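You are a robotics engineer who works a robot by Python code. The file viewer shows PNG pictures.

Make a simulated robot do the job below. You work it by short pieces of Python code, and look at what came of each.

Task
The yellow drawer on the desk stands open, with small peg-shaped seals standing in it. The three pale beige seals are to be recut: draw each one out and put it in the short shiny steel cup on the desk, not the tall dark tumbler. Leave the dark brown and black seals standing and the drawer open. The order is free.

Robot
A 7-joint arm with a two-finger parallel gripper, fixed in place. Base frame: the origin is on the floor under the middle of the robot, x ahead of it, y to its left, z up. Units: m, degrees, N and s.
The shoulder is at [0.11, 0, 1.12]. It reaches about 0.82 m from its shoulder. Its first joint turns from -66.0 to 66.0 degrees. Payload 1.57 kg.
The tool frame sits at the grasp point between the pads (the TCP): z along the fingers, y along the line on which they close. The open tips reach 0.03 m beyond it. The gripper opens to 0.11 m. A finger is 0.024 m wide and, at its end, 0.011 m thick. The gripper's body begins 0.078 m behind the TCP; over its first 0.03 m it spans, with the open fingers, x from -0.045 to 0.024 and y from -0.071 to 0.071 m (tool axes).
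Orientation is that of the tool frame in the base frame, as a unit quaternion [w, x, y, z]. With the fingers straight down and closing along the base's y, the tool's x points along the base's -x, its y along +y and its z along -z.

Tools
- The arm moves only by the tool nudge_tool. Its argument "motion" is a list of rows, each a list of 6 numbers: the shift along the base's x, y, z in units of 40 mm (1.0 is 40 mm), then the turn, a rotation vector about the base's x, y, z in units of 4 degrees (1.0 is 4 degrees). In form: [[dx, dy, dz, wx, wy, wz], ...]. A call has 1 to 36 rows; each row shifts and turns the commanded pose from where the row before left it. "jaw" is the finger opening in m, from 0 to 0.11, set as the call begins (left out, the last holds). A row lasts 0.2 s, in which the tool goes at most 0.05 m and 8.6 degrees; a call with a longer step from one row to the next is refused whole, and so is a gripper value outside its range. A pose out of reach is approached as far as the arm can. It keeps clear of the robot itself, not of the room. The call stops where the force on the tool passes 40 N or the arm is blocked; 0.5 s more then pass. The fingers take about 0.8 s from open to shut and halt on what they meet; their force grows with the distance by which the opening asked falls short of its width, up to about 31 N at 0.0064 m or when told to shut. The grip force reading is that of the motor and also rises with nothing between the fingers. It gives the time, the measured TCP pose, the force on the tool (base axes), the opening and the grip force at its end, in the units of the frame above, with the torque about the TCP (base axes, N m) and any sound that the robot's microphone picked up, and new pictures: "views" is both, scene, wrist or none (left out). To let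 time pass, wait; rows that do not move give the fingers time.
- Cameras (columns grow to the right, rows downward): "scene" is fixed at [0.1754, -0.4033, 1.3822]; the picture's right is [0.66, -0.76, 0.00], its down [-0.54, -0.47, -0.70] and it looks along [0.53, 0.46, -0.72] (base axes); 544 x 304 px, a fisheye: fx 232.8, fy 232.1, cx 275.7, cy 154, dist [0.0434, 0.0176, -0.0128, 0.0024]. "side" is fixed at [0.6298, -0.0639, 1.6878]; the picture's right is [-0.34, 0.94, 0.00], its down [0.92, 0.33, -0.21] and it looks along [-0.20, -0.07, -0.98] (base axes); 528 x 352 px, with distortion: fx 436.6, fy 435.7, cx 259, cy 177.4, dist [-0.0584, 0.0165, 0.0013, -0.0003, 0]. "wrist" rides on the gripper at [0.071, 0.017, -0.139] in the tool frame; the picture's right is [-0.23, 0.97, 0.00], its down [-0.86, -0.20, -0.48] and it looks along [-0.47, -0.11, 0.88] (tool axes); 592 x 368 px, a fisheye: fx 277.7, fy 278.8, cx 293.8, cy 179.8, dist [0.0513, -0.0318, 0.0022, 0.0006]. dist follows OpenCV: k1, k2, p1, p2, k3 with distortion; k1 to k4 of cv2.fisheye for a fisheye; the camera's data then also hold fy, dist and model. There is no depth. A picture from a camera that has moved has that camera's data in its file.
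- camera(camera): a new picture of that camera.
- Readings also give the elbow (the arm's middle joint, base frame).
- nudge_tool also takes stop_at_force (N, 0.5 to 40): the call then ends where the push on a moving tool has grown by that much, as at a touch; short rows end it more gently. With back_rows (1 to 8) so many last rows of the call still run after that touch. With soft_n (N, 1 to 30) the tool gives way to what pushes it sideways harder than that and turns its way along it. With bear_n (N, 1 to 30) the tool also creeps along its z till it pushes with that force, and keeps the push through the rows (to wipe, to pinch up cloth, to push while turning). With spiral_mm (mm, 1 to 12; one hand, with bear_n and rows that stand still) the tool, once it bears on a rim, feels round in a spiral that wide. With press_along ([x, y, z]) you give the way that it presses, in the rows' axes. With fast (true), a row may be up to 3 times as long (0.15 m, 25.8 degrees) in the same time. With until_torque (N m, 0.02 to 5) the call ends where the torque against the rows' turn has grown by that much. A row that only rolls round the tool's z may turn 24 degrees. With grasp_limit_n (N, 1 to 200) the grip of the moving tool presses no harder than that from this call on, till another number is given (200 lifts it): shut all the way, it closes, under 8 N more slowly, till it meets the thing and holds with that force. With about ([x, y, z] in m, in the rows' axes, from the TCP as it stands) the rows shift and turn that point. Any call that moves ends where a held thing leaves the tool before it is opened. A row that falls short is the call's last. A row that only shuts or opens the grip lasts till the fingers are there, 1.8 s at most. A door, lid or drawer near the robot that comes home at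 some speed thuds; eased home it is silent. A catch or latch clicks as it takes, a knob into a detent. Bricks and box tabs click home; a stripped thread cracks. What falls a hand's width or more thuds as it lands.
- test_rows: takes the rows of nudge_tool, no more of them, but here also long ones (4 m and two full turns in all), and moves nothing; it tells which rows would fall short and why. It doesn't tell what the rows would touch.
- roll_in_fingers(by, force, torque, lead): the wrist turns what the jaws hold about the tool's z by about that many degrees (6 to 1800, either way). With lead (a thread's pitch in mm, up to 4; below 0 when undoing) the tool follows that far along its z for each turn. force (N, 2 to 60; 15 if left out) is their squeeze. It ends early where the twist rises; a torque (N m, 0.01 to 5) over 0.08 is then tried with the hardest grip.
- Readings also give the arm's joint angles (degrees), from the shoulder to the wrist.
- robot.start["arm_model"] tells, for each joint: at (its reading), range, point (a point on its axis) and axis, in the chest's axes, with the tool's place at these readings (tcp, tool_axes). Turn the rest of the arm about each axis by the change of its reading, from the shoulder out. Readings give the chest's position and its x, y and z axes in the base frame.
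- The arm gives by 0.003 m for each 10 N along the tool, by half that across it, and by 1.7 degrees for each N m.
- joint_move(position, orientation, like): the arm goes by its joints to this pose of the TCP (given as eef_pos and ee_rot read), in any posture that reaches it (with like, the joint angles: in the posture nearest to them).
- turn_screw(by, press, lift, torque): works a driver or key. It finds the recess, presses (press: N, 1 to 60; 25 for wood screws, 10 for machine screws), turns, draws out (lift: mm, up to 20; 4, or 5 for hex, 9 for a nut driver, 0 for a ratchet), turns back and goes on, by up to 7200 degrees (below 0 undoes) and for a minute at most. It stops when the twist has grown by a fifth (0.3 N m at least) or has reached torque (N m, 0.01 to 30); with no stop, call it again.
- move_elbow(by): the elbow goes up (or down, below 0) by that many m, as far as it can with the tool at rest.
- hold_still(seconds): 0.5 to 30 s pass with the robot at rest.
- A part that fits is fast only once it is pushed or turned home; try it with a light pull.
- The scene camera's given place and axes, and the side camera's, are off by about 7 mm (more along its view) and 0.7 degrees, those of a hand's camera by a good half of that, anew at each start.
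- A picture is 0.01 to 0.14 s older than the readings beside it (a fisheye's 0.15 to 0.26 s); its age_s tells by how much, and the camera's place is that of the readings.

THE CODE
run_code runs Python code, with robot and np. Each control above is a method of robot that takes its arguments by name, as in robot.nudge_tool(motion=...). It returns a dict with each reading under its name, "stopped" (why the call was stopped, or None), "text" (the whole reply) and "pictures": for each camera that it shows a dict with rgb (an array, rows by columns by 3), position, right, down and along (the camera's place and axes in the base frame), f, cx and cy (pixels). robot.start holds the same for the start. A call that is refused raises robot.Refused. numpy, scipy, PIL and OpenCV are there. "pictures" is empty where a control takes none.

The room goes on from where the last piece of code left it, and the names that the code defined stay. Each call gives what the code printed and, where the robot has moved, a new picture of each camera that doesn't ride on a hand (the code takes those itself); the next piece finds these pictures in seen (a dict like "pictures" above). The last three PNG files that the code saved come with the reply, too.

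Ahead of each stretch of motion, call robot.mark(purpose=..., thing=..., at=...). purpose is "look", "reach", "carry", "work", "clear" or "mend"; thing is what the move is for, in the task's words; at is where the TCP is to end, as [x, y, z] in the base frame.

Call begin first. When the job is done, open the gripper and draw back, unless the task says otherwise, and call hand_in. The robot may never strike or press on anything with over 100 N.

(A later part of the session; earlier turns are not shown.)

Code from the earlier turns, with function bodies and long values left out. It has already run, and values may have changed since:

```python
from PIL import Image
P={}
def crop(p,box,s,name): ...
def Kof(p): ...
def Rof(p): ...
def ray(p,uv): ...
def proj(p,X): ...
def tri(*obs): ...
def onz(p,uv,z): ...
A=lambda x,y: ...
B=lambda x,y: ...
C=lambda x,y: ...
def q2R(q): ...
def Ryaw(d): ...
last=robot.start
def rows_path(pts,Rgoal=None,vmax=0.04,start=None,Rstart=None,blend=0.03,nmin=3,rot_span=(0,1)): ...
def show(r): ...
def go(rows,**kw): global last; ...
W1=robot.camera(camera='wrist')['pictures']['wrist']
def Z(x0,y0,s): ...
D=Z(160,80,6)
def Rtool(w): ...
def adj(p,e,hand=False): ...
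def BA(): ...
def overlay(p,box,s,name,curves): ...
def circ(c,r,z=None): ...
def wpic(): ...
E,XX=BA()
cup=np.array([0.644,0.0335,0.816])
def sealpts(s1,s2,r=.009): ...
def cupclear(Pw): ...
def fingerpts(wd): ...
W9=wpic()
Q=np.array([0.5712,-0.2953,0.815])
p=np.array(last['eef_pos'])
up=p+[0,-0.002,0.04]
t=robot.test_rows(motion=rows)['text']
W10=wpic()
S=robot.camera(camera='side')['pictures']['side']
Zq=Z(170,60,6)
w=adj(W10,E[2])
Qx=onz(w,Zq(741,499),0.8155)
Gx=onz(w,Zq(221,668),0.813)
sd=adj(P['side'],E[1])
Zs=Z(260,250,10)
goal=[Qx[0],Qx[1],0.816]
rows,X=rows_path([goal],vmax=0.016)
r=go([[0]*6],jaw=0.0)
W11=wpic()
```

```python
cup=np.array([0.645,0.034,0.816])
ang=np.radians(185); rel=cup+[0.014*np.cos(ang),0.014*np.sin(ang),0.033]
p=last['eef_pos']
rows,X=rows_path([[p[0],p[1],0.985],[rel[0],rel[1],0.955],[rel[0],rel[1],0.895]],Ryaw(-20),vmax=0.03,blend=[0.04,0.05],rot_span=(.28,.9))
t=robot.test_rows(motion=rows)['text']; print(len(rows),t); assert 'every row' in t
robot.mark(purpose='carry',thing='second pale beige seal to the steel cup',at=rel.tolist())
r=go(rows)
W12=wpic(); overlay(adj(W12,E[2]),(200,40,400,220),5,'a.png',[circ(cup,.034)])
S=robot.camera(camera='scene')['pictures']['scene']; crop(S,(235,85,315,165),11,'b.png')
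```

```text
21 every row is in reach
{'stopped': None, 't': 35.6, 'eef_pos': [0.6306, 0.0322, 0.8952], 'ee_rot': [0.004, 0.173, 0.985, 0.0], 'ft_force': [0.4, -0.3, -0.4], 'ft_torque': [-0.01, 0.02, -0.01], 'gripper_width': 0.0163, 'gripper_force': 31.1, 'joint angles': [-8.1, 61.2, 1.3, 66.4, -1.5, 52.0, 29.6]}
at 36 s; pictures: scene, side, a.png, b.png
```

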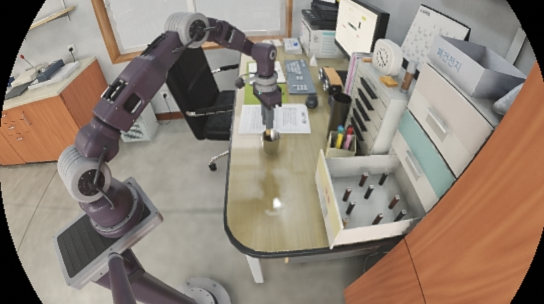

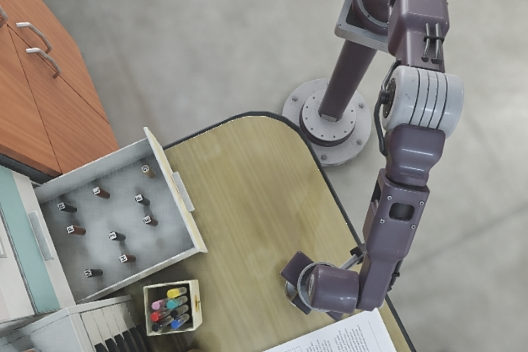

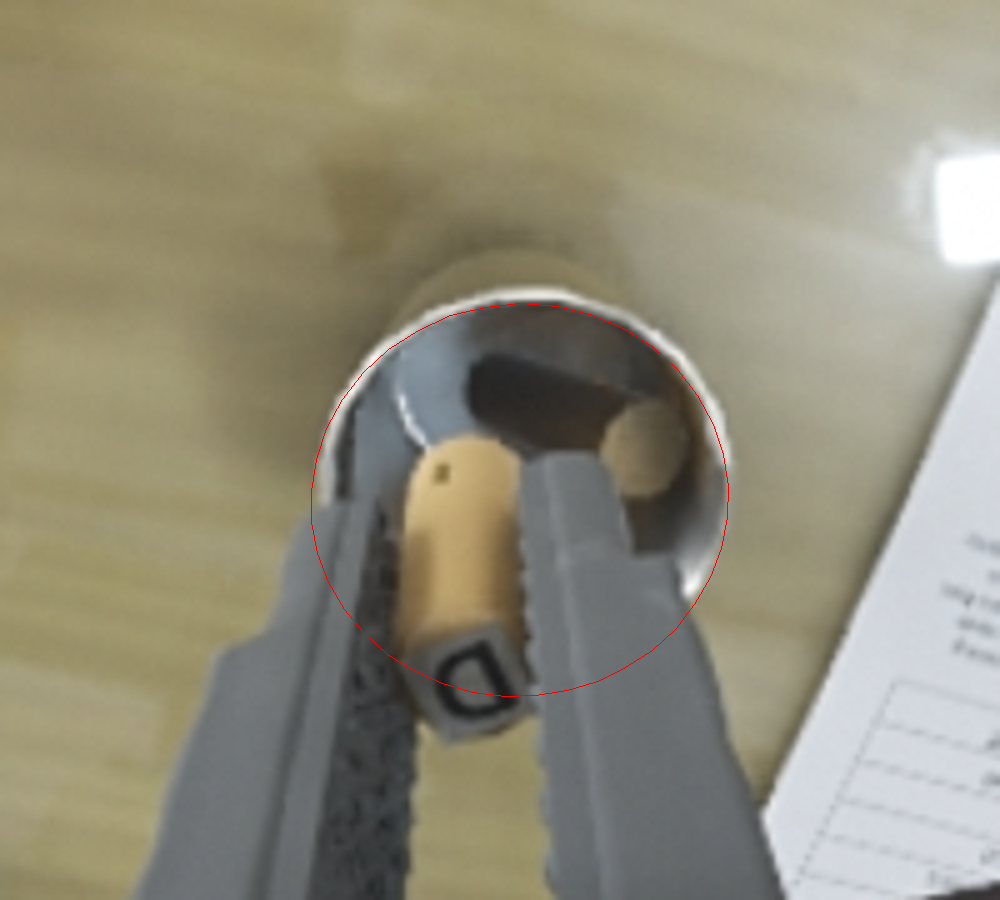

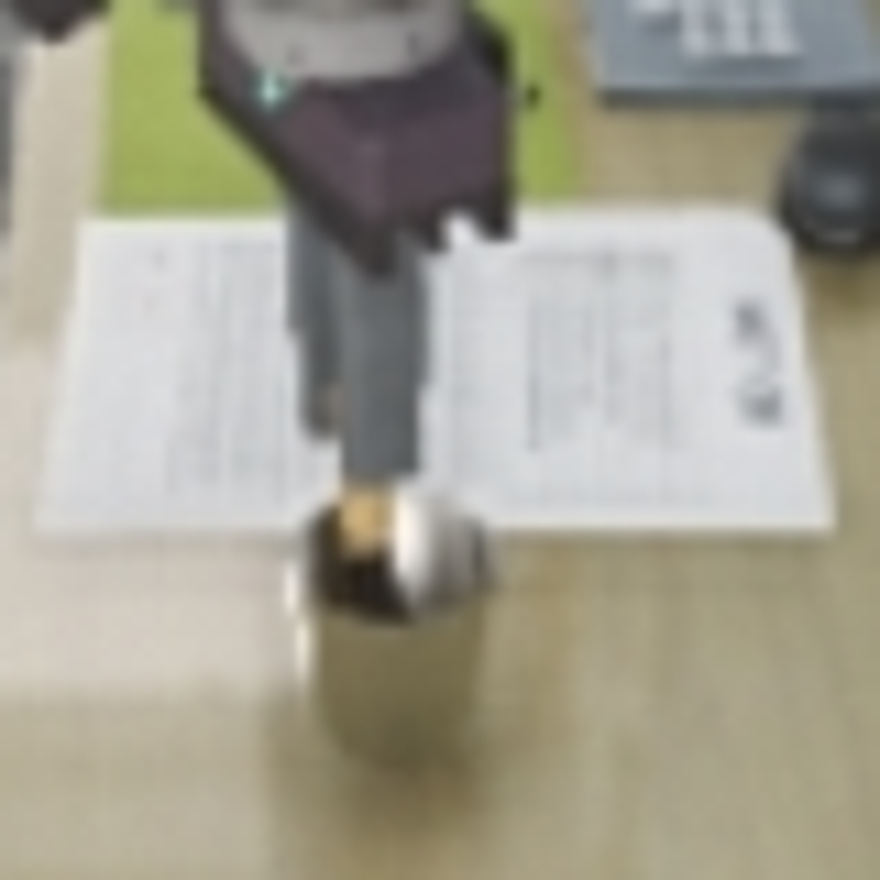

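```python
rows,X=rows_path([[0.6305,0.0328,0.848]],vmax=0.014); r=go(rows)
assert r['stopped'] is None and abs(r['ft_force'][2])<3
robot.mark(purpose='clear',thing='second pale beige seal in the steel cup',at=last['eef_pos'])
r=go([[0]*6],jaw=0.026)
W13=wpic(); overlay(adj(W13,E[2]),(200,60,400,240),5,'a.png',[circ(cup,.034)])
S=robot.camera(camera='scene')['pictures']['scene']; crop(S,(235,85,315,165),11,'b.png')
```

```text
{'stopped': None, 't': 37.2, 'eef_pos': [0.6291, 0.0334, 0.8464], 'ee_rot': [0.004, 0.173, 0.985, 0.0], 'ft_force': [0.7, 0.7, -0.6], 'ft_torque': [0.01, 0.01, -0.02], 'gripper_width': 0.0163, 'gripper_force': 31.2, 'joint angles': [-8.3, 66.6, 1.1, 66.0, -1.5, 47.0, 29.7]}
{'stopped': None, 't': 38.2, 'eef_pos': [0.6291, 0.0335, 0.8466], 'ee_rot': [0.004, 0.173, 0.985, 0.0], 'ft_force': [-1.1, 1.1, 0.0], 'ft_torque': [-0.01, 0.0, -0.01], 'gripper_width': 0.0263, 'gripper_force': 0.0, 'joint angles': [-8.3, 66.6, 1.1, 66.0, -1.5, 47.1, 29.7]}
at 38 s; pictures: scene, side, a.png, b.png
```

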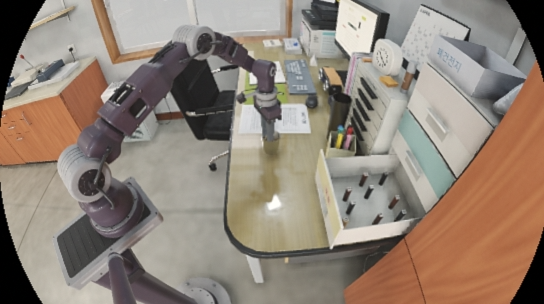

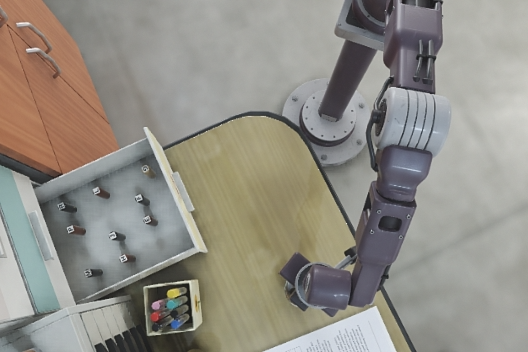

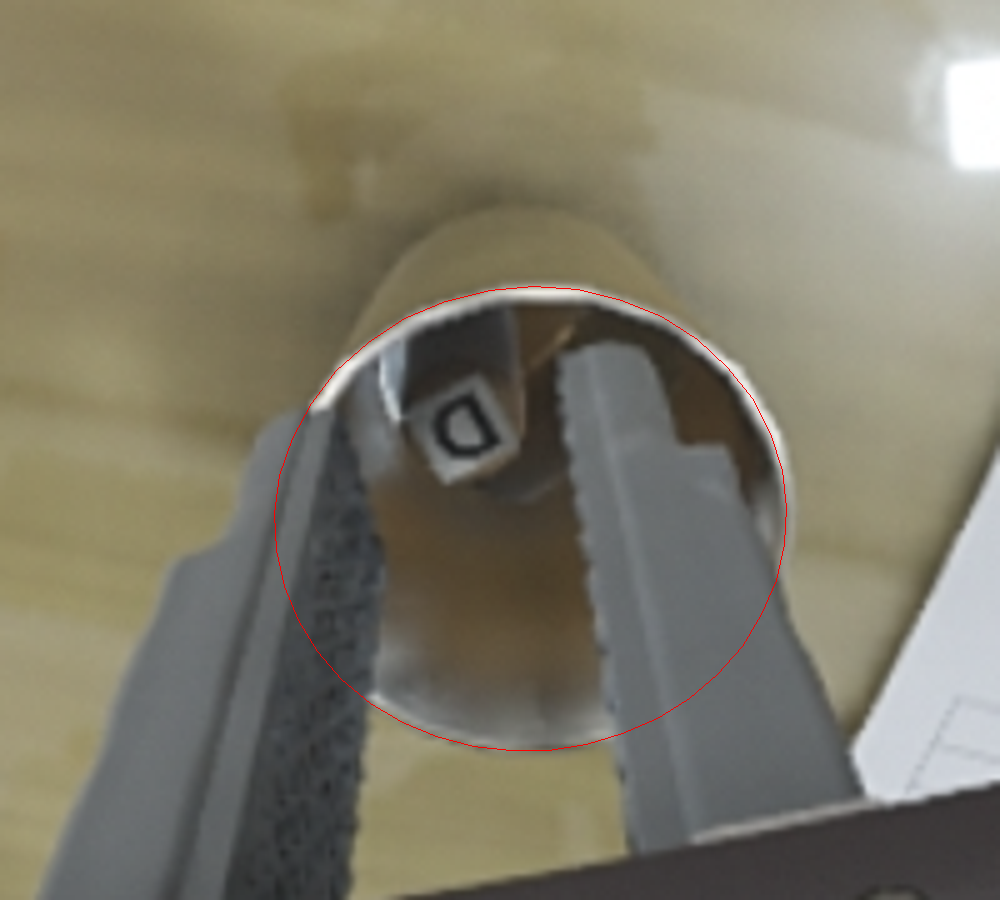

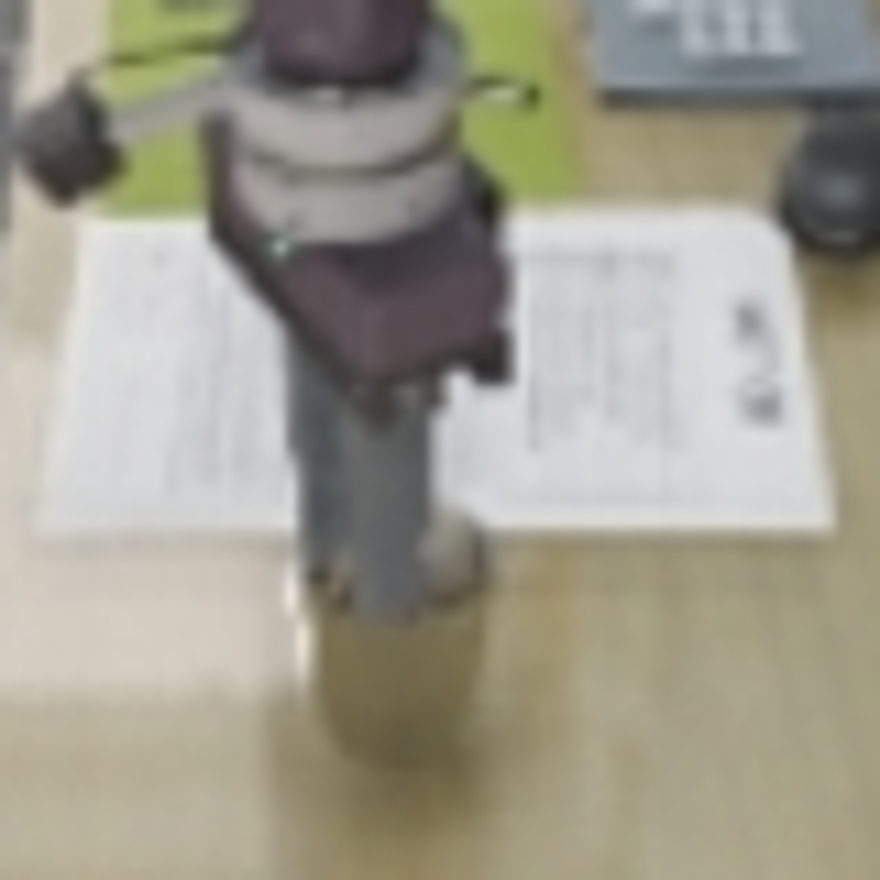

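```python
u=XX['frontTR']-XX['frontTL']; u[2]=0; u/=np.linalg.norm(u); v=np.array([u[1],-u[0],0]); G=np.array([0.526,-0.350,0.813])
print(u)
sd=adj(P['side'],E[1]); sc=adj(P['scene'],E[0]); w1=adj(W1,E[2])
uvz=lambda X:np.array([(X-G)@u,(X-G)@v,X[2]])
for z in (0.84,0.85,0.86,0.87):
    print(z,'side',uvz(onz(sd,A(630,143),z)),uvz(onz(sd,A(400,240),z)),'scene',uvz(onz(sc,B(700,707),z)),'wrist',uvz(onz(w1,C(234,268),z)),uvz(onz(w1,C(345,490),z)))
print('floor edge',uvz(onz(sd,A(560,270),.753)),uvz(onz(sd,A(300,378),.753)),uvz(onz(w1,D(185,630),.753)))
print('front',uvz(XX['frontTL']),uvz(XX['frontTR']),uvz(onz(adj(W10,E[2]),Zq(200,565),.88)),'F',uvz(XX['blkF']))
crop(W1,(70,90,250,270),6,'a.png')
```

```text
[0.7115 0.7027 0.    ]
0.84 side [-0.05   -0.0285  0.84  ] [-0.0515  0.072   0.84  ] scene [-0.0417  0.0135  0.84  ] wrist [-0.0527 -0.0269  0.84  ] [-0.0522  0.1188  0.84  ]
0.85 side [-0.0461 -0.0297  0.85  ] [-0.0476  0.0696  0.85  ] scene [-0.0461  0.0094  0.85  ] wrist [-0.0448 -0.0283  0.85  ] [-0.0442  0.1113  0.85  ]
0.86 side [-0.0422 -0.0309  0.86  ] [-0.0437  0.0673  0.86  ] scene [-0.0506  0.0053  0.86  ] wrist [-0.0368 -0.0297  0.86  ] [-0.0363  0.1038  0.86  ]
0.87 side [-0.0383 -0.0321  0.87  ] [-0.0398  0.0649  0.87  ] scene [-0.055   0.0012  0.87  ] wrist [-0.0289 -0.031   0.87  ] [-0.0284  0.0964  0.87  ]
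floor edge [-0.0421  0.032   0.753 ] [-0.0451  0.1553  0.753 ] [-0.0413  0.0855  0.753 ]
front [-0.0568 -0.0397  0.8802] [ 0.2074 -0.0397  0.8801] [ 0.033  -0.0355  0.88  ] F [0.0508 0.0356 0.8122]
at 38 s; pictures: a.png
```

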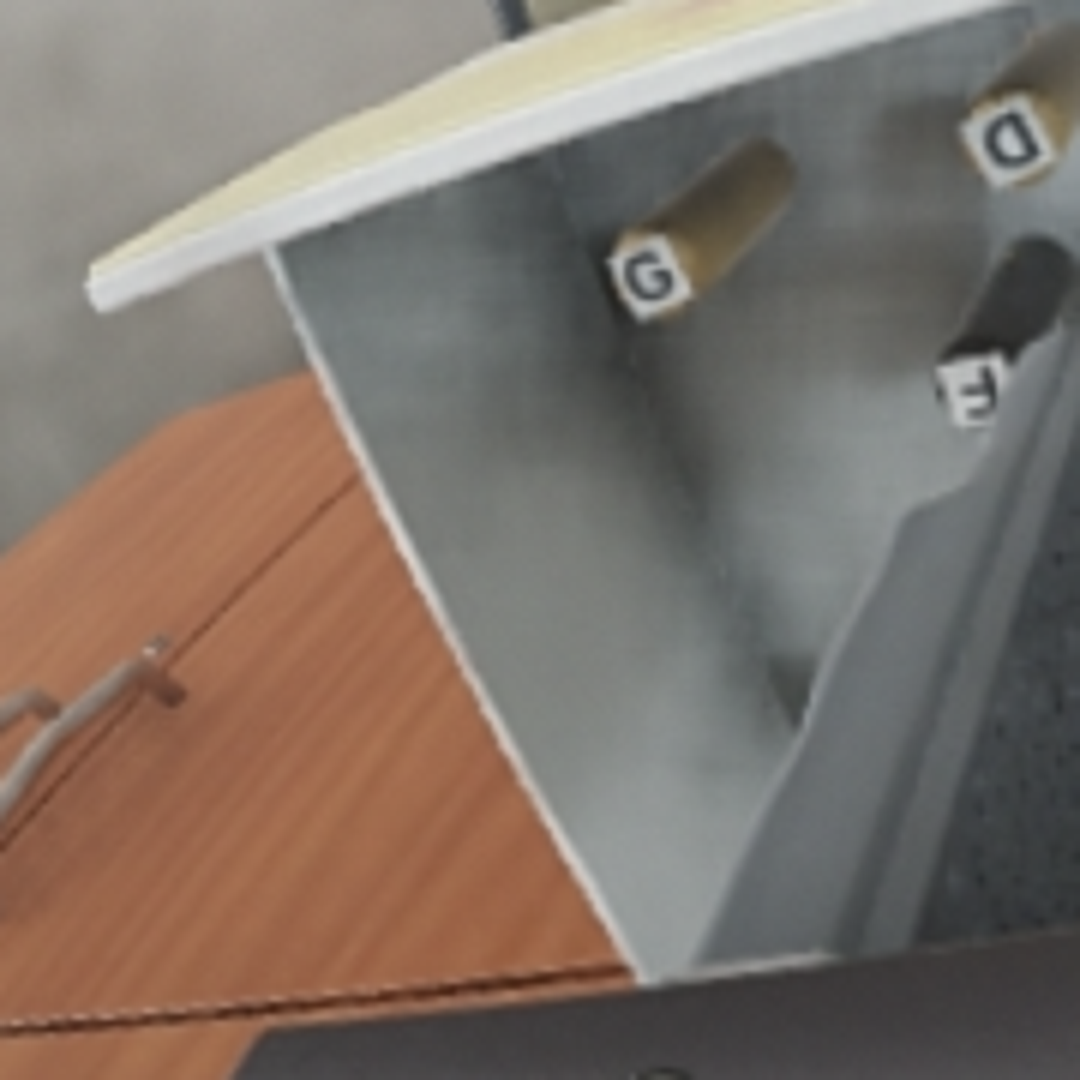

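```python
p=np.array(last['eef_pos'])
rows,X=rows_path([[p[0],p[1],0.94],[G[0],G[1],0.975],[G[0]+.0005,G[1]+.0005,0.865]],Ryaw(-45),vmax=0.038,blend=[0.06,0.04],rot_span=(0.08,.75))
t=robot.test_rows(motion=rows)['text']; print(len(rows),t); assert 'every row' in t
robot.mark(purpose='reach',thing='third pale beige seal',at=[G[0],G[1],0.815])
r=go(rows,jaw=0.034)
W14=wpic(); overlay(adj(W14,E[2]),(170,60,370,230),6,'a.png',[circ(G,.008)])
S=robot.camera(camera='side')['pictures']['side']; crop(S,(260,250,340,330),10,'b.png')
```

```text
18 every row is in reach
{'stopped': None, 't': 42.2, 'eef_pos': [0.5279, -0.3499, 0.8646], 'ee_rot': [-0.001, 0.382, 0.924, 0.003], 'ft_force': [0.0, 0.4, 0.6], 'ft_torque': [0.03, 0.01, -0.01], 'gripper_width': 0.0345, 'gripper_force': 0.1, 'joint angles': [34.8, 69.7, -0.9, 53.0, 1.2, 57.5, 9.2]}
at 42 s; pictures: scene, side, a.png, b.png
```

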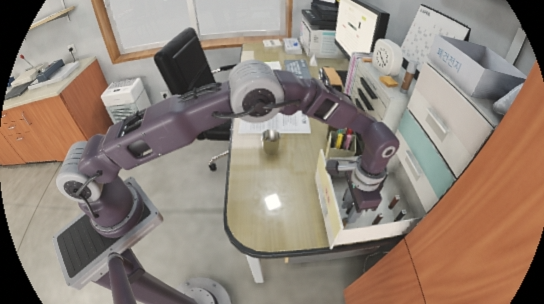

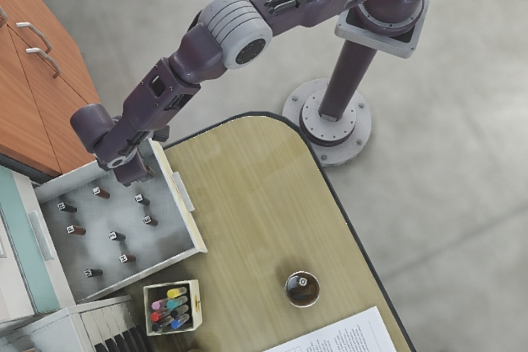

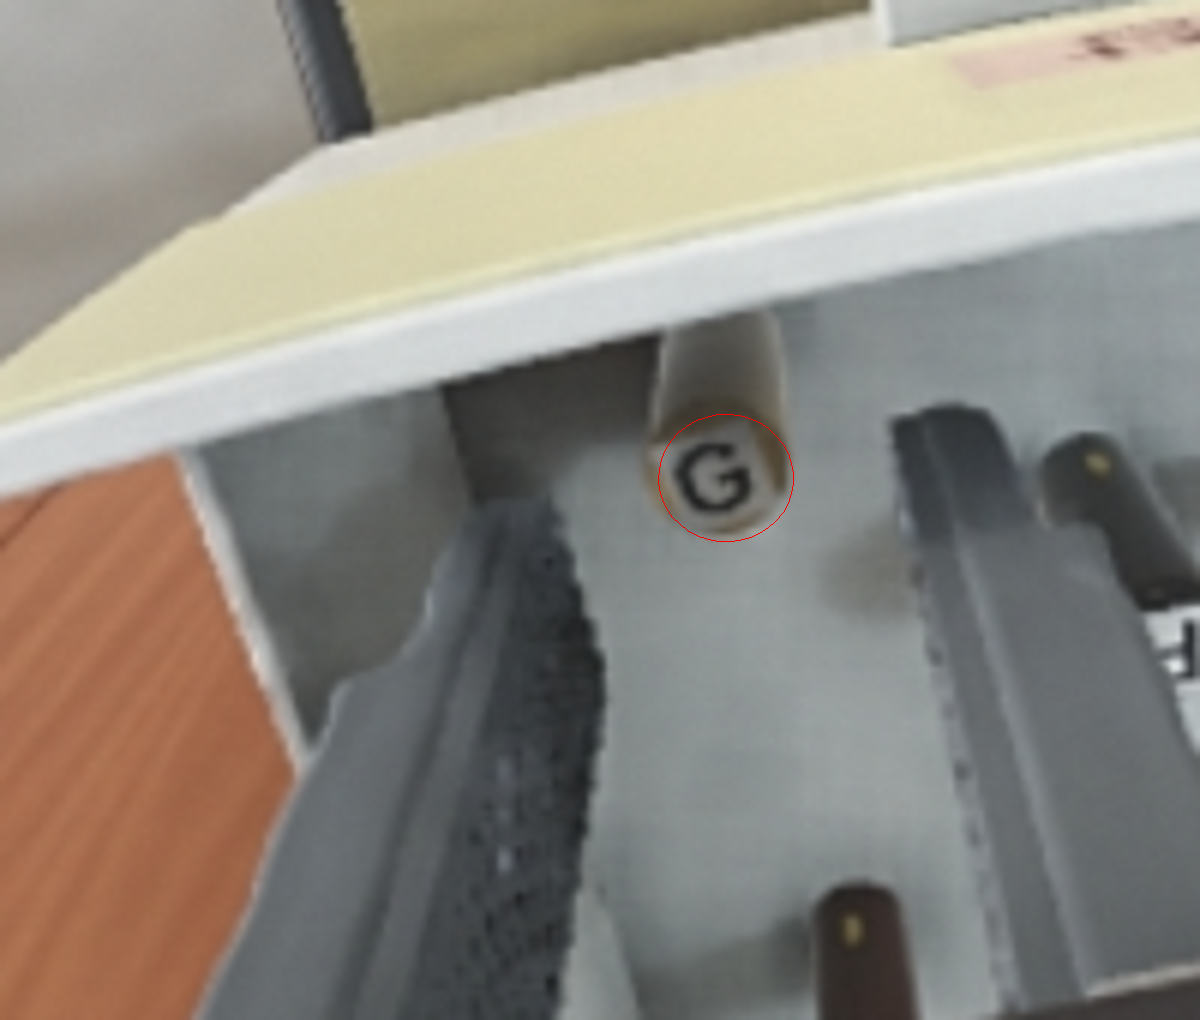

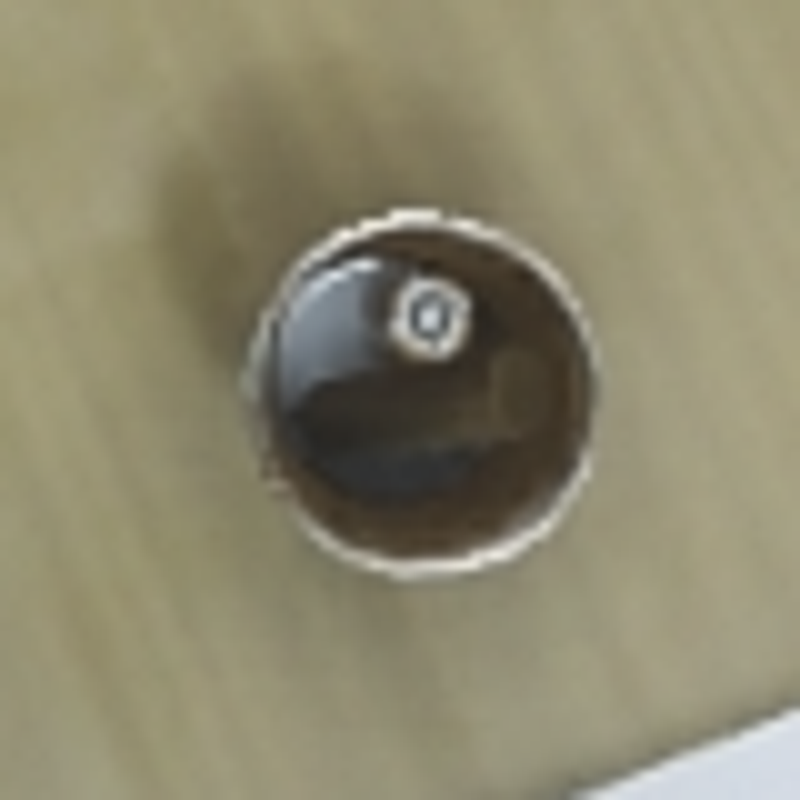

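```python
Gx=onz(adj(W14,E[2]),Zq(714,479),0.814); print(Gx)
goal=[Gx[0],Gx[1],0.817]
rows,X=rows_path([goal],vmax=0.016); r=go(rows)
assert r['stopped'] is None
r=go([[0]*6],jaw=0.0)
W15=wpic(); crop(W15,(170,60,370,260),5,'a.png')
c0=onz(sd,Zs(422,392),.816)
print('K',onz(sd,Zs(522,392),0.787)-c0,onz(sd,Zs(315,428),0.75)-c0,'D',onz(sd,Zs(431,318),0.804)-c0)
im=S['rgb'][265:312,278:326].astype(float)/255
Image.fromarray((np.clip(im*2.2,0,1)**.8*255).astype(np.uint8)).resize((864,846),Image.BICUBIC).save('b.png')
```

```text
[ 0.5247 -0.3505  0.814 ]
{'stopped': None, 't': 43.7, 'eef_pos': [0.5272, -0.3512, 0.8188], 'ee_rot': [-0.001, 0.382, 0.924, 0.003], 'ft_force': [0.1, -0.2, 0.4], 'ft_torque': [-0.01, 0.02, -0.01], 'gripper_width': 0.0345, 'gripper_force': 0.1, 'joint angles': [35.1, 75.0, -0.7, 52.1, 1.2, 53.1, 8.9]}
{'stopped': None, 't': 44.5, 'eef_pos': [0.5273, -0.3511, 0.8188], 'ee_rot': [-0.001, 0.382, 0.924, 0.003], 'ft_force': [-0.5, 0.0, 0.1], 'ft_torque': [0.01, 0.0, 0.01], 'gripper_width': 0.0164, 'gripper_force': 30.9, 'joint angles': [35.1, 75.0, -0.8, 52.1, 1.2, 53.1, 8.9]}
K [-0.0065  0.0222 -0.029 ] [ 0.0153 -0.0117 -0.066 ] D [-0.0141 -0.0017 -0.012 ]
at 45 s; pictures: scene, side, a.png, b.png
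```

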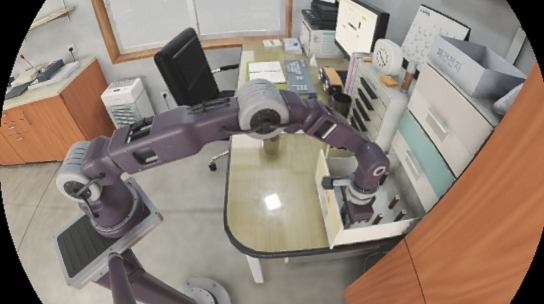

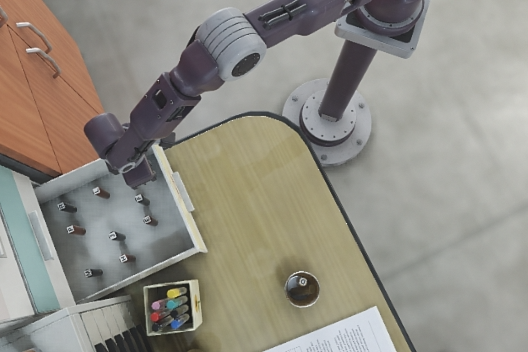

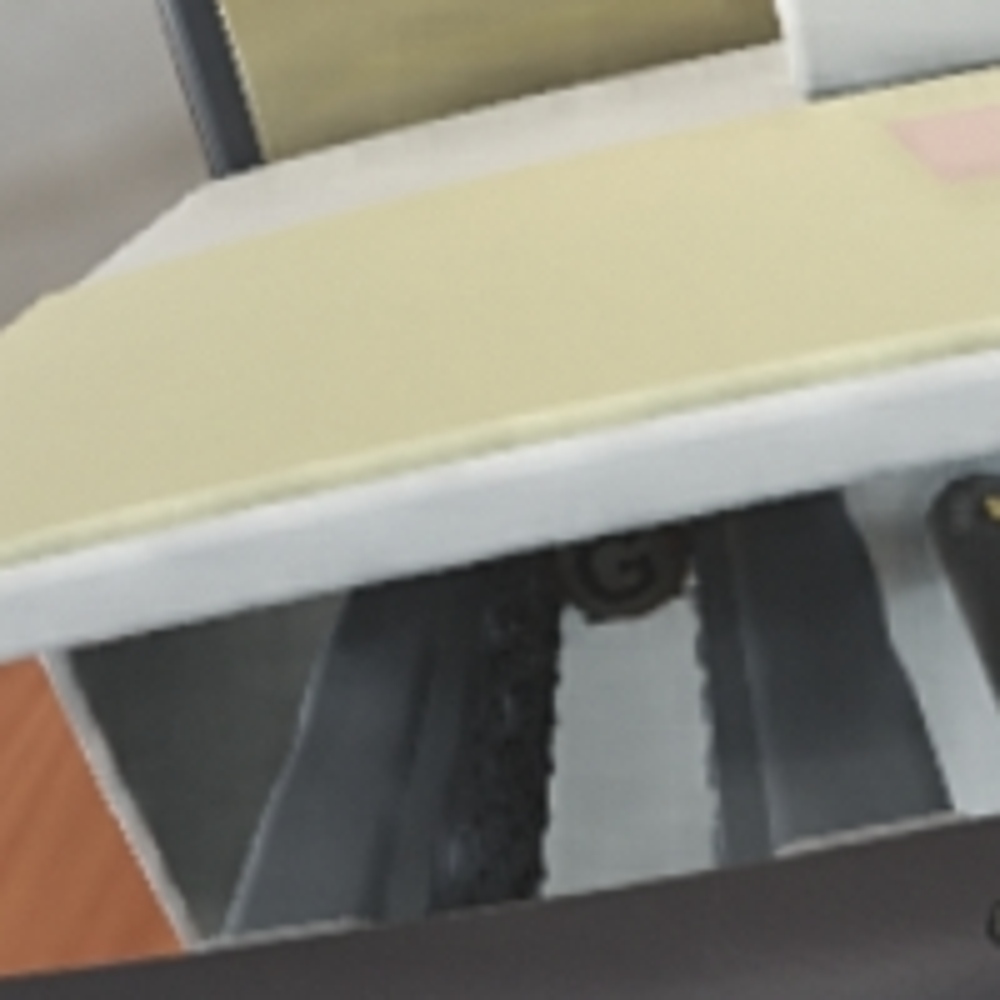

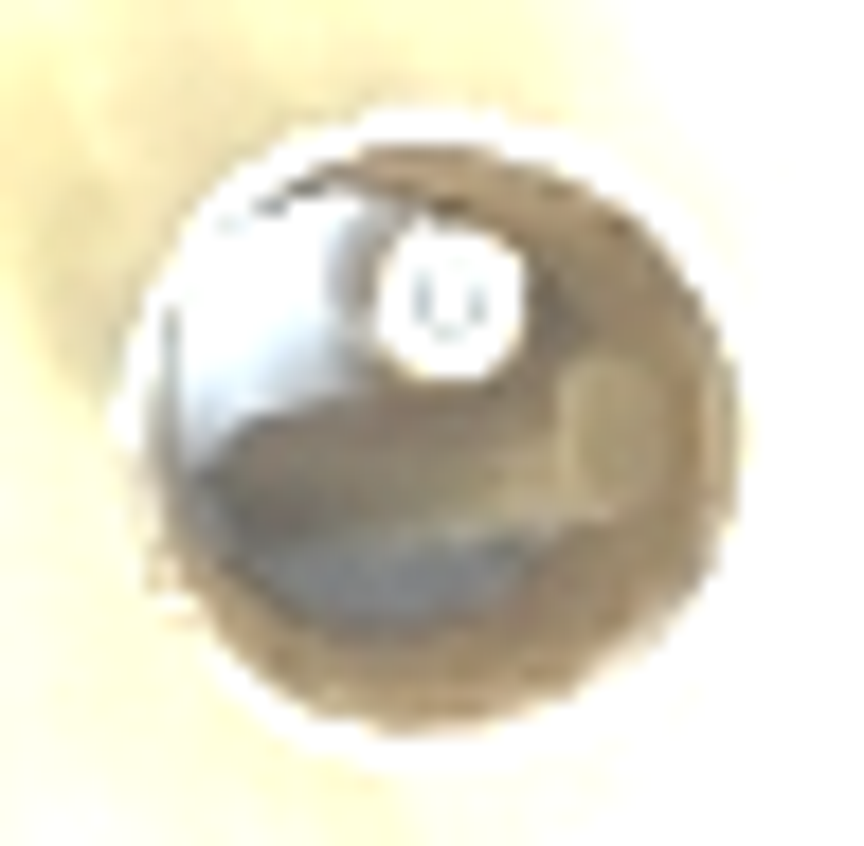

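```python
rel=np.array([0.6462,0.0175,0.849])
p=last['eef_pos']
rows,X=rows_path([[p[0],p[1],0.99],[rel[0],rel[1],0.96],[rel[0],rel[1],0.898]],Ryaw(-20),vmax=0.03,blend=[0.04,0.05],rot_span=(.28,.9))
t=robot.test_rows(motion=rows)['text']; print(len(rows),t); assert 'every row' in t
robot.mark(purpose='carry',thing='third pale beige seal to the steel cup',at=rel.tolist())
r=go(rows)
W16=wpic(); overlay(adj(W16,E[2]),(200,40,400,220),5,'a.png',[circ(cup,.034),circ(last['eef_pos'],.009,.804),circ(last['eef_pos'],.009,last['eef_pos'][2]-.064)])
S=robot.camera(camera='scene')['pictures']['scene']; crop(S,(235,85,315,165),11,'b.png')
```

```text
23 every row is in reach
{'stopped': None, 't': 49.4, 'eef_pos': [0.6434, 0.0186, 0.8983], 'ee_rot': [-0.002, 0.176, 0.984, -0.002], 'ft_force': [-0.5, -0.2, -0.9], 'ft_torque': [-0.03, -0.04, 0.0], 'gripper_width': 0.0164, 'gripper_force': 31.3, 'joint angles': [-6.3, 63.6, 1.7, 59.4, -2.1, 57.3, 28.4]}
at 49 s; pictures: scene, side, a.png, b.png
```

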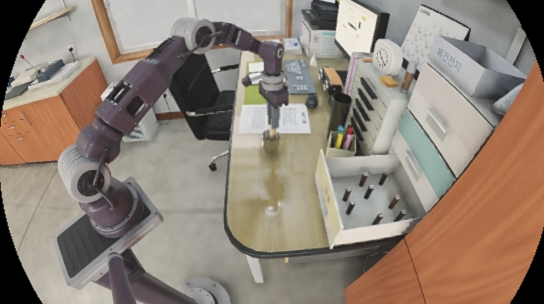

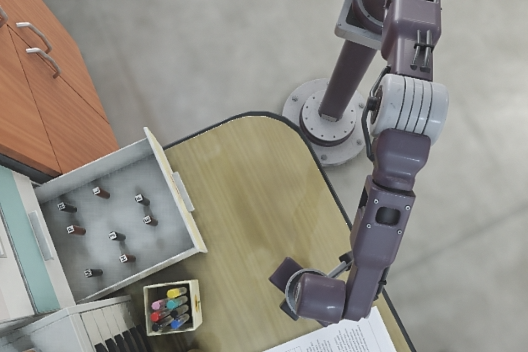

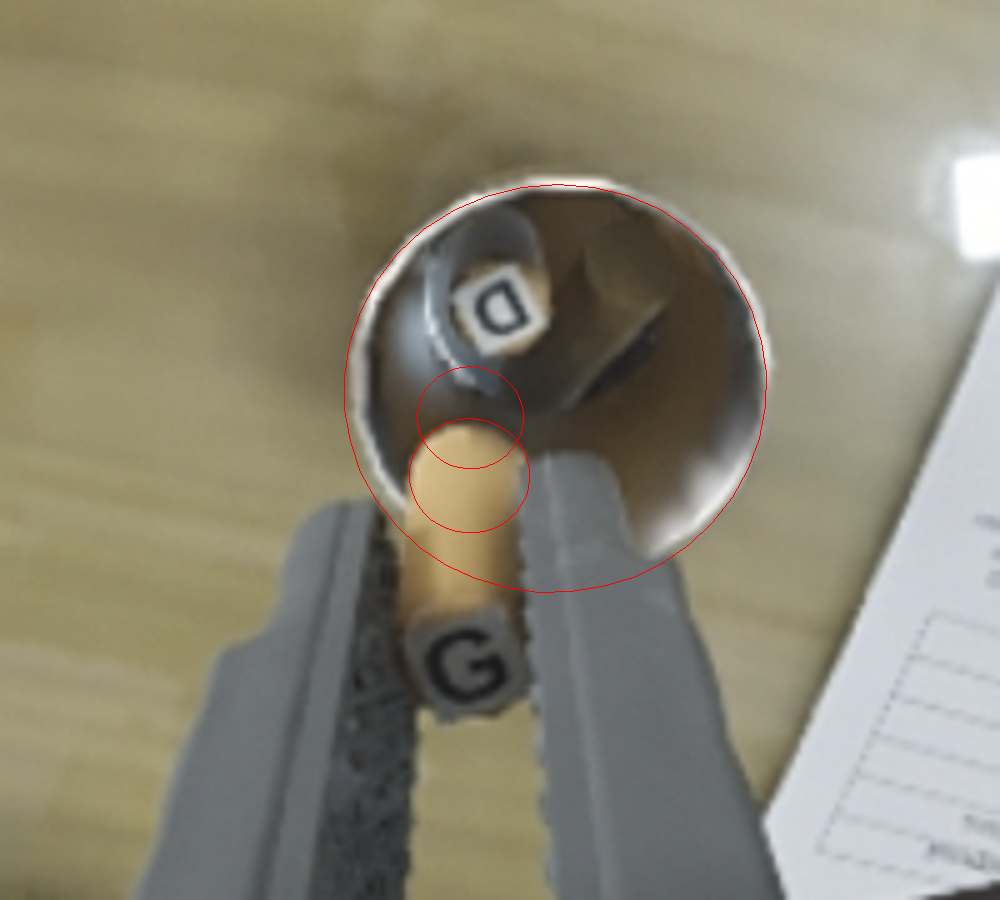

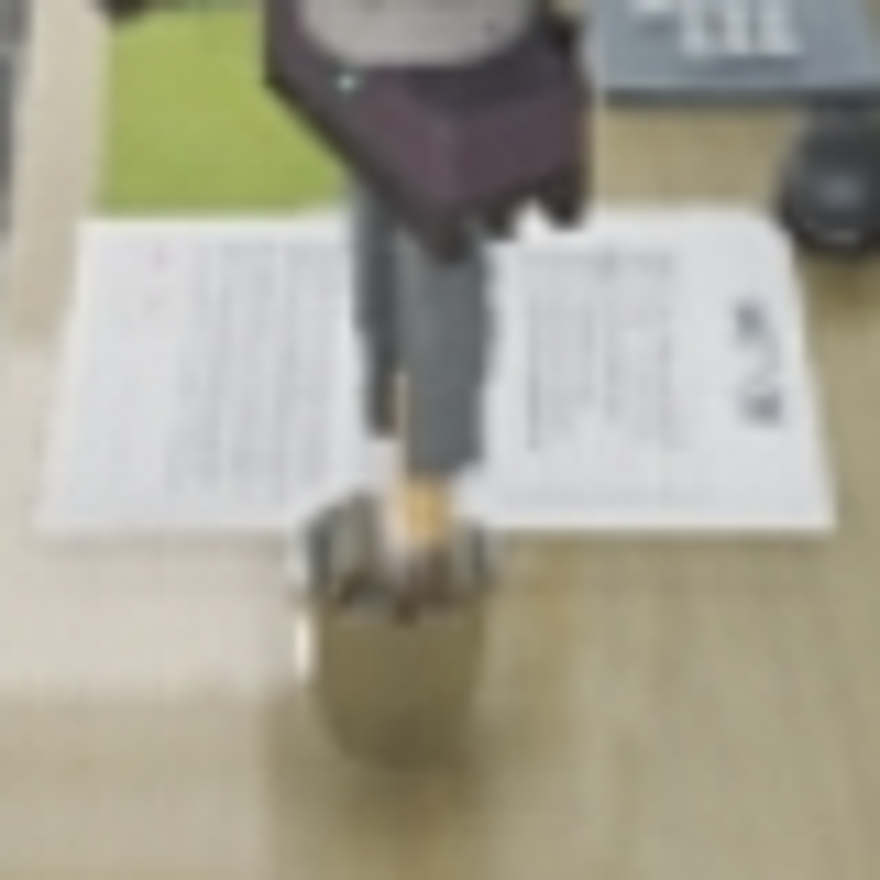

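```python
rows,X=rows_path([[0.6432,0.0188,0.8495]],vmax=0.014); r=go(rows)
assert r['stopped'] is None and abs(r['ft_force'][2])<3
robot.mark(purpose='clear',thing='third pale beige seal in the steel cup',at=last['eef_pos'])
r=go([[0]*6],jaw=0.026)
W17=wpic(); crop(W17,(200,40,400,220),5,'a.png')
S=robot.camera(camera='scene')['pictures']['scene']; crop(S,(235,85,315,165),11,'b.png')
```

```text
{'stopped': None, 't': 50.9, 'eef_pos': [0.6448, 0.0188, 0.8497], 'ee_rot': [-0.002, 0.176, 0.984, -0.003], 'ft_force': [0.2, 0.9, 0.4], 'ft_torque': [-0.01, -0.01, 0.01], 'gripper_width': 0.0164, 'gripper_force': 30.9, 'joint angles': [-6.4, 69.2, 1.6, 58.7, -2.1, 52.5, 28.5]}
{'stopped': None, 't': 51.7, 'eef_pos': [0.6448, 0.0188, 0.8498], 'ee_rot': [-0.002, 0.176, 0.984, -0.003], 'ft_force': [0.6, 0.0, -0.1], 'ft_torque': [-0.01, 0.02, -0.04], 'gripper_width': 0.0264, 'gripper_force': 0.1, 'joint angles': [-6.4, 69.2, 1.6, 58.7, -2.1, 52.4, 28.5]}
at 52 s; pictures: scene, side, a.png, b.png
```

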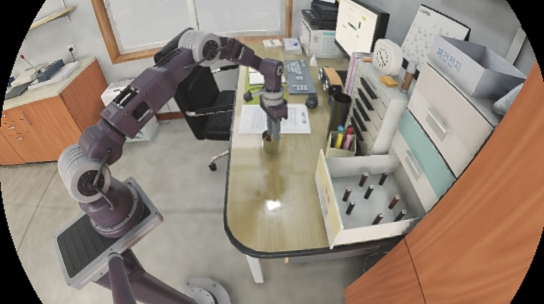

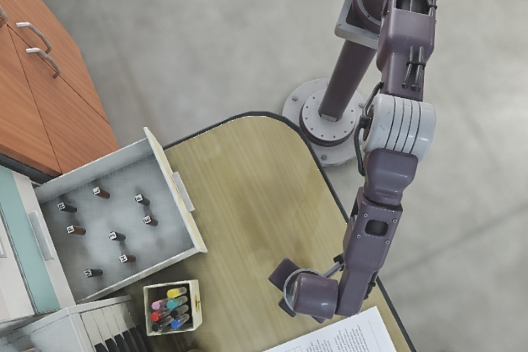

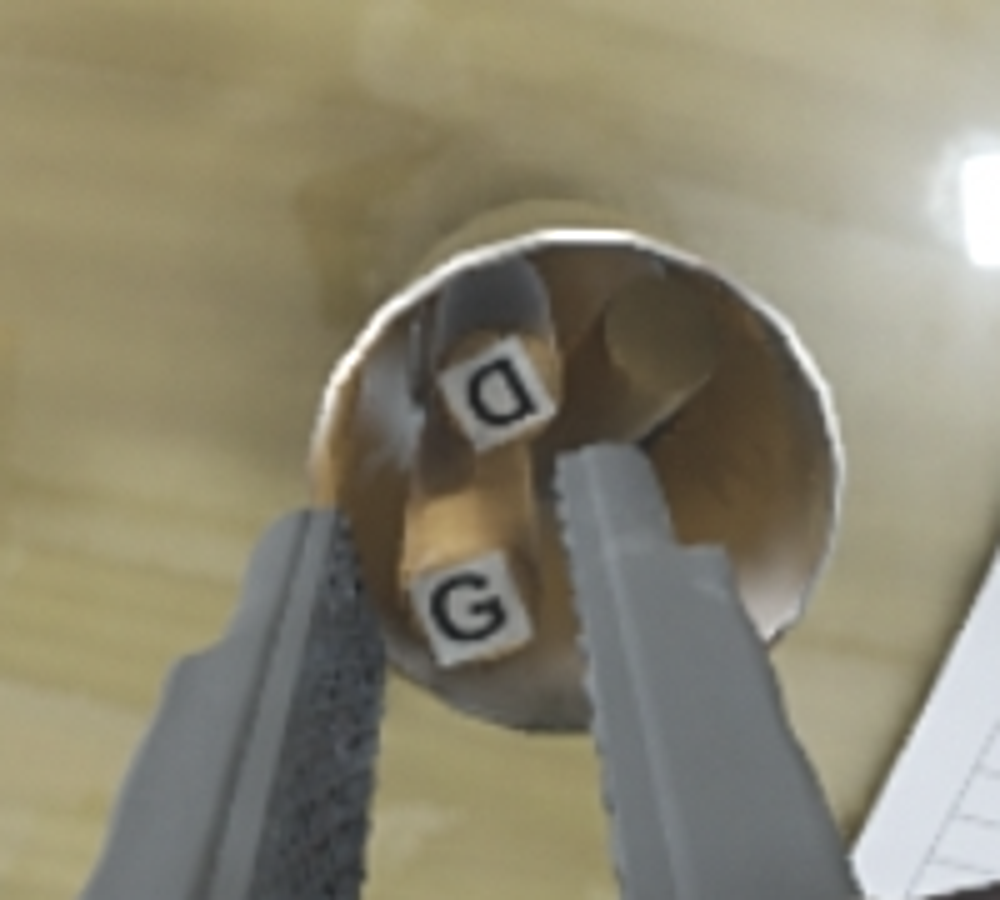

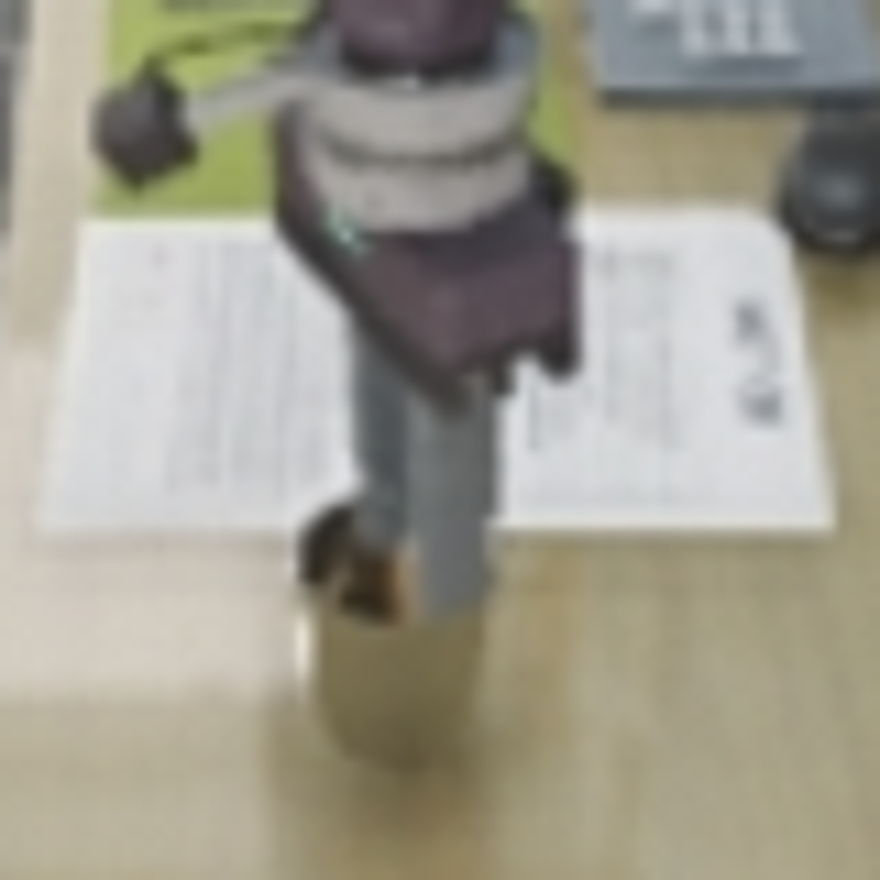

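```python
p=last['eef_pos']; goal=[0.52,0.04,1.0]
rows,X=rows_path([[p[0],p[1],0.95],goal],vmax=0.033,blend=0.06)
robot.mark(purpose='clear',thing='steel cup',at=goal)
r=go(rows,jaw=0.08)
T=robot.camera(camera='side')['pictures']['side']; S=robot.camera(camera='scene')['pictures']['scene']; W18=wpic()
def up_(p,box,size): return np.array(Image.fromarray(p['rgb']).crop(box).resize(size,Image.BICUBIC))
Image.fromarray(np.hstack([up_(T,(272,258,332,318),(600,600)),up_(S,(246,116,296,166),(600,600))])).save('a.png')
Image.fromarray(np.hstack([up_(P['side'],(20,110,240,340),(660,690)),up_(T,(20,110,240,340),(660,690))])).save('b.png')
crop(W18,(200,120,400,270),5,'c.png')
```

```text
{'stopped': None, 't': 54.2, 'eef_pos': [0.5182, 0.0393, 1.0002], 'ee_rot': [0.0, 0.176, 0.984, -0.002], 'ft_force': [-0.2, 0.1, -0.5], 'ft_torque': [0.02, 0.02, -0.03], 'gripper_width': 0.0797, 'gripper_force': 0.1, 'joint angles': [-14.2, 34.4, -3.2, 98.3, 2.1, 47.5, 30.3]}
at 54 s; pictures: scene, side, a.png, b.png, c.png
```

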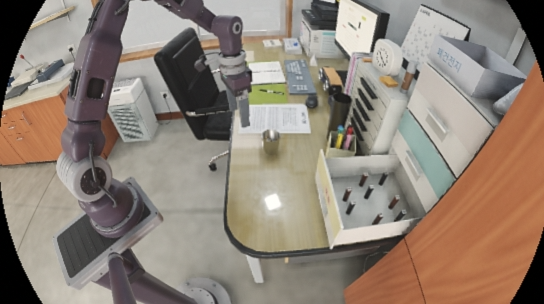

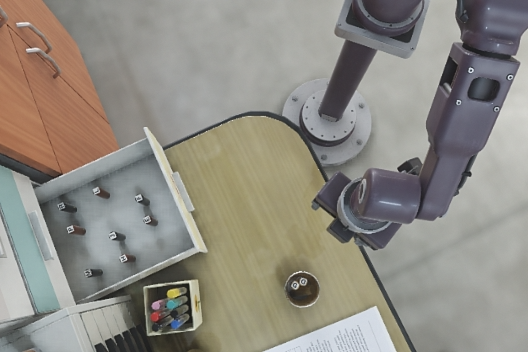

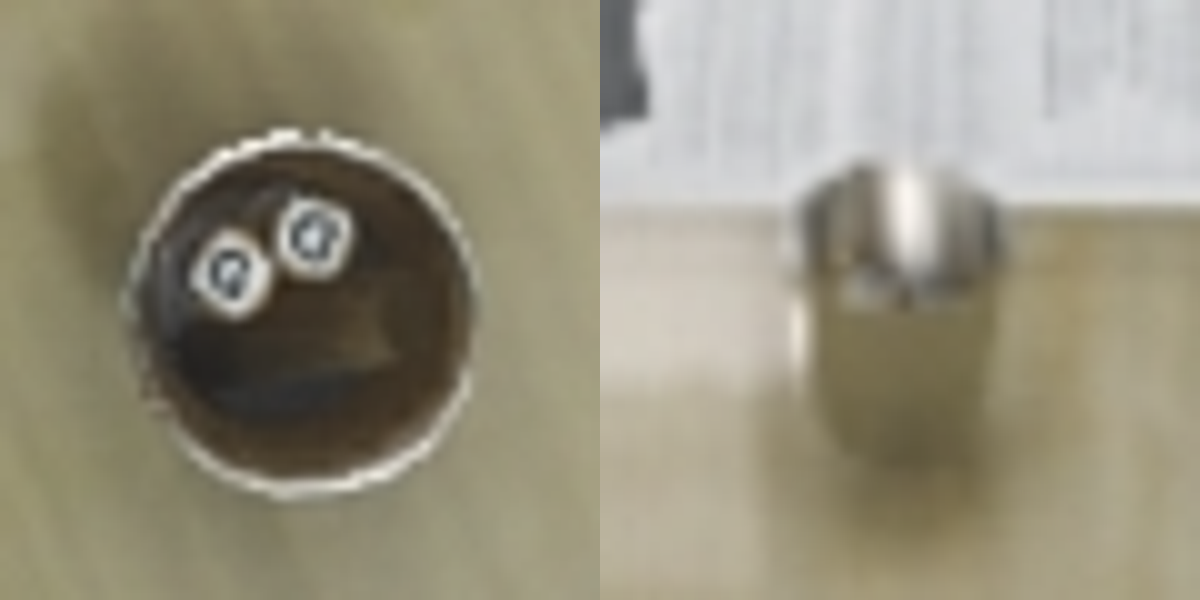

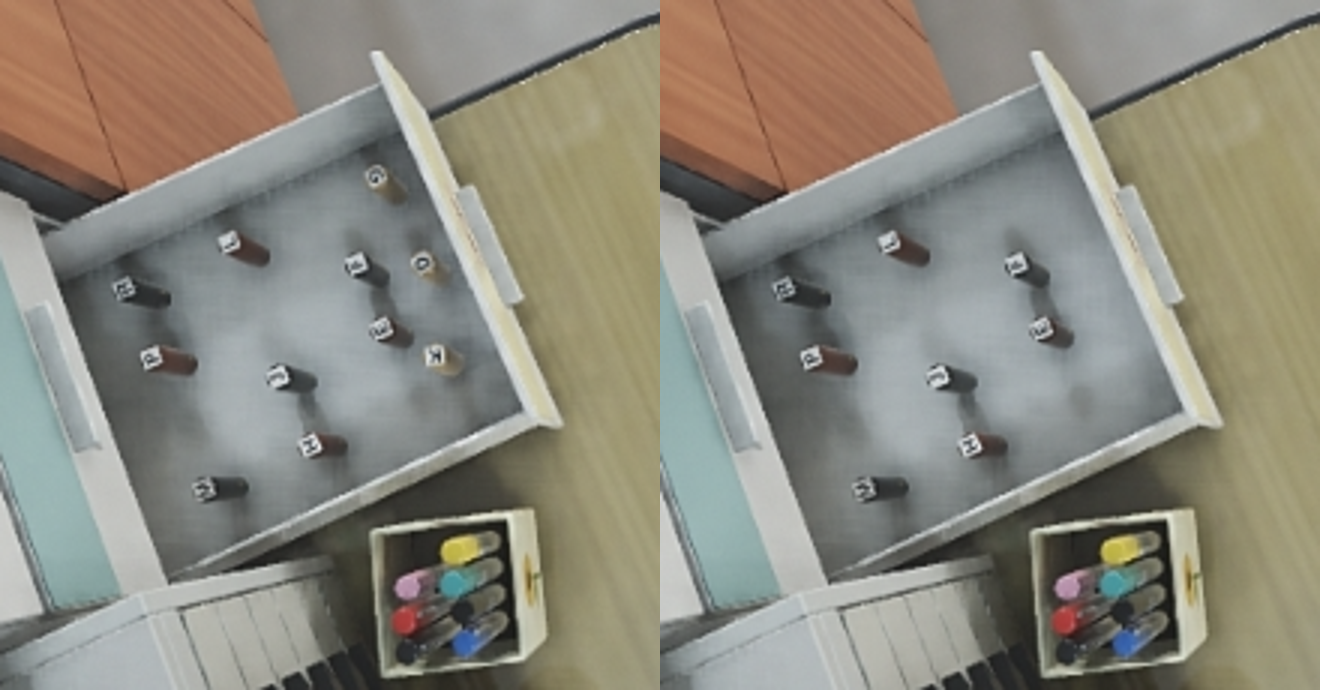

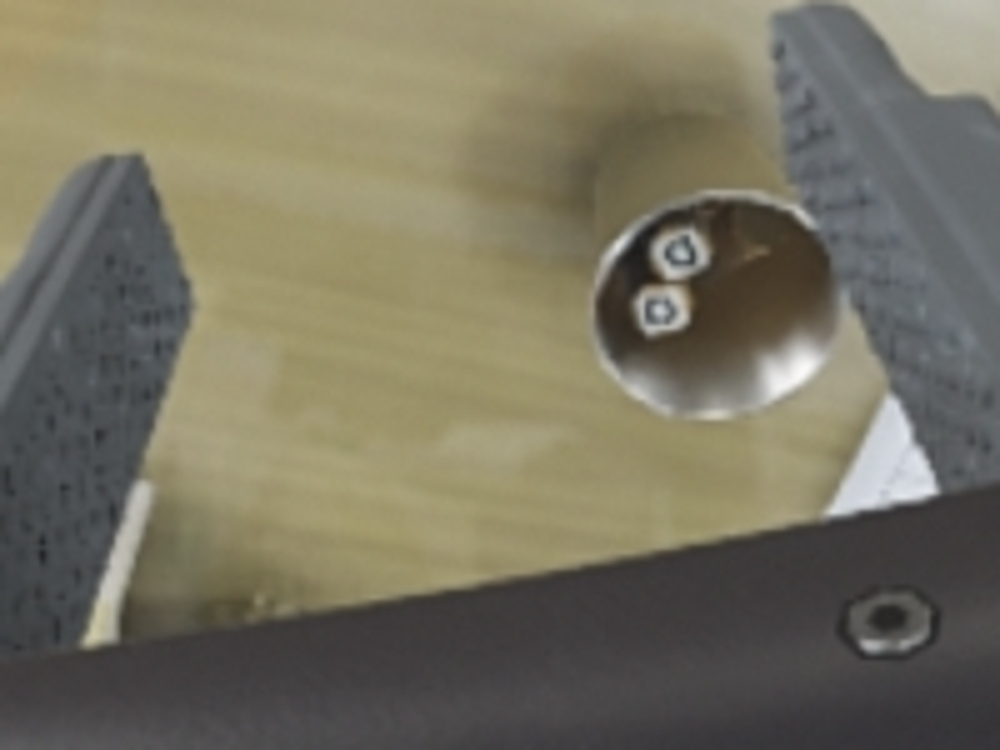

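Request:
hand_in()

```text
Handed in.
```

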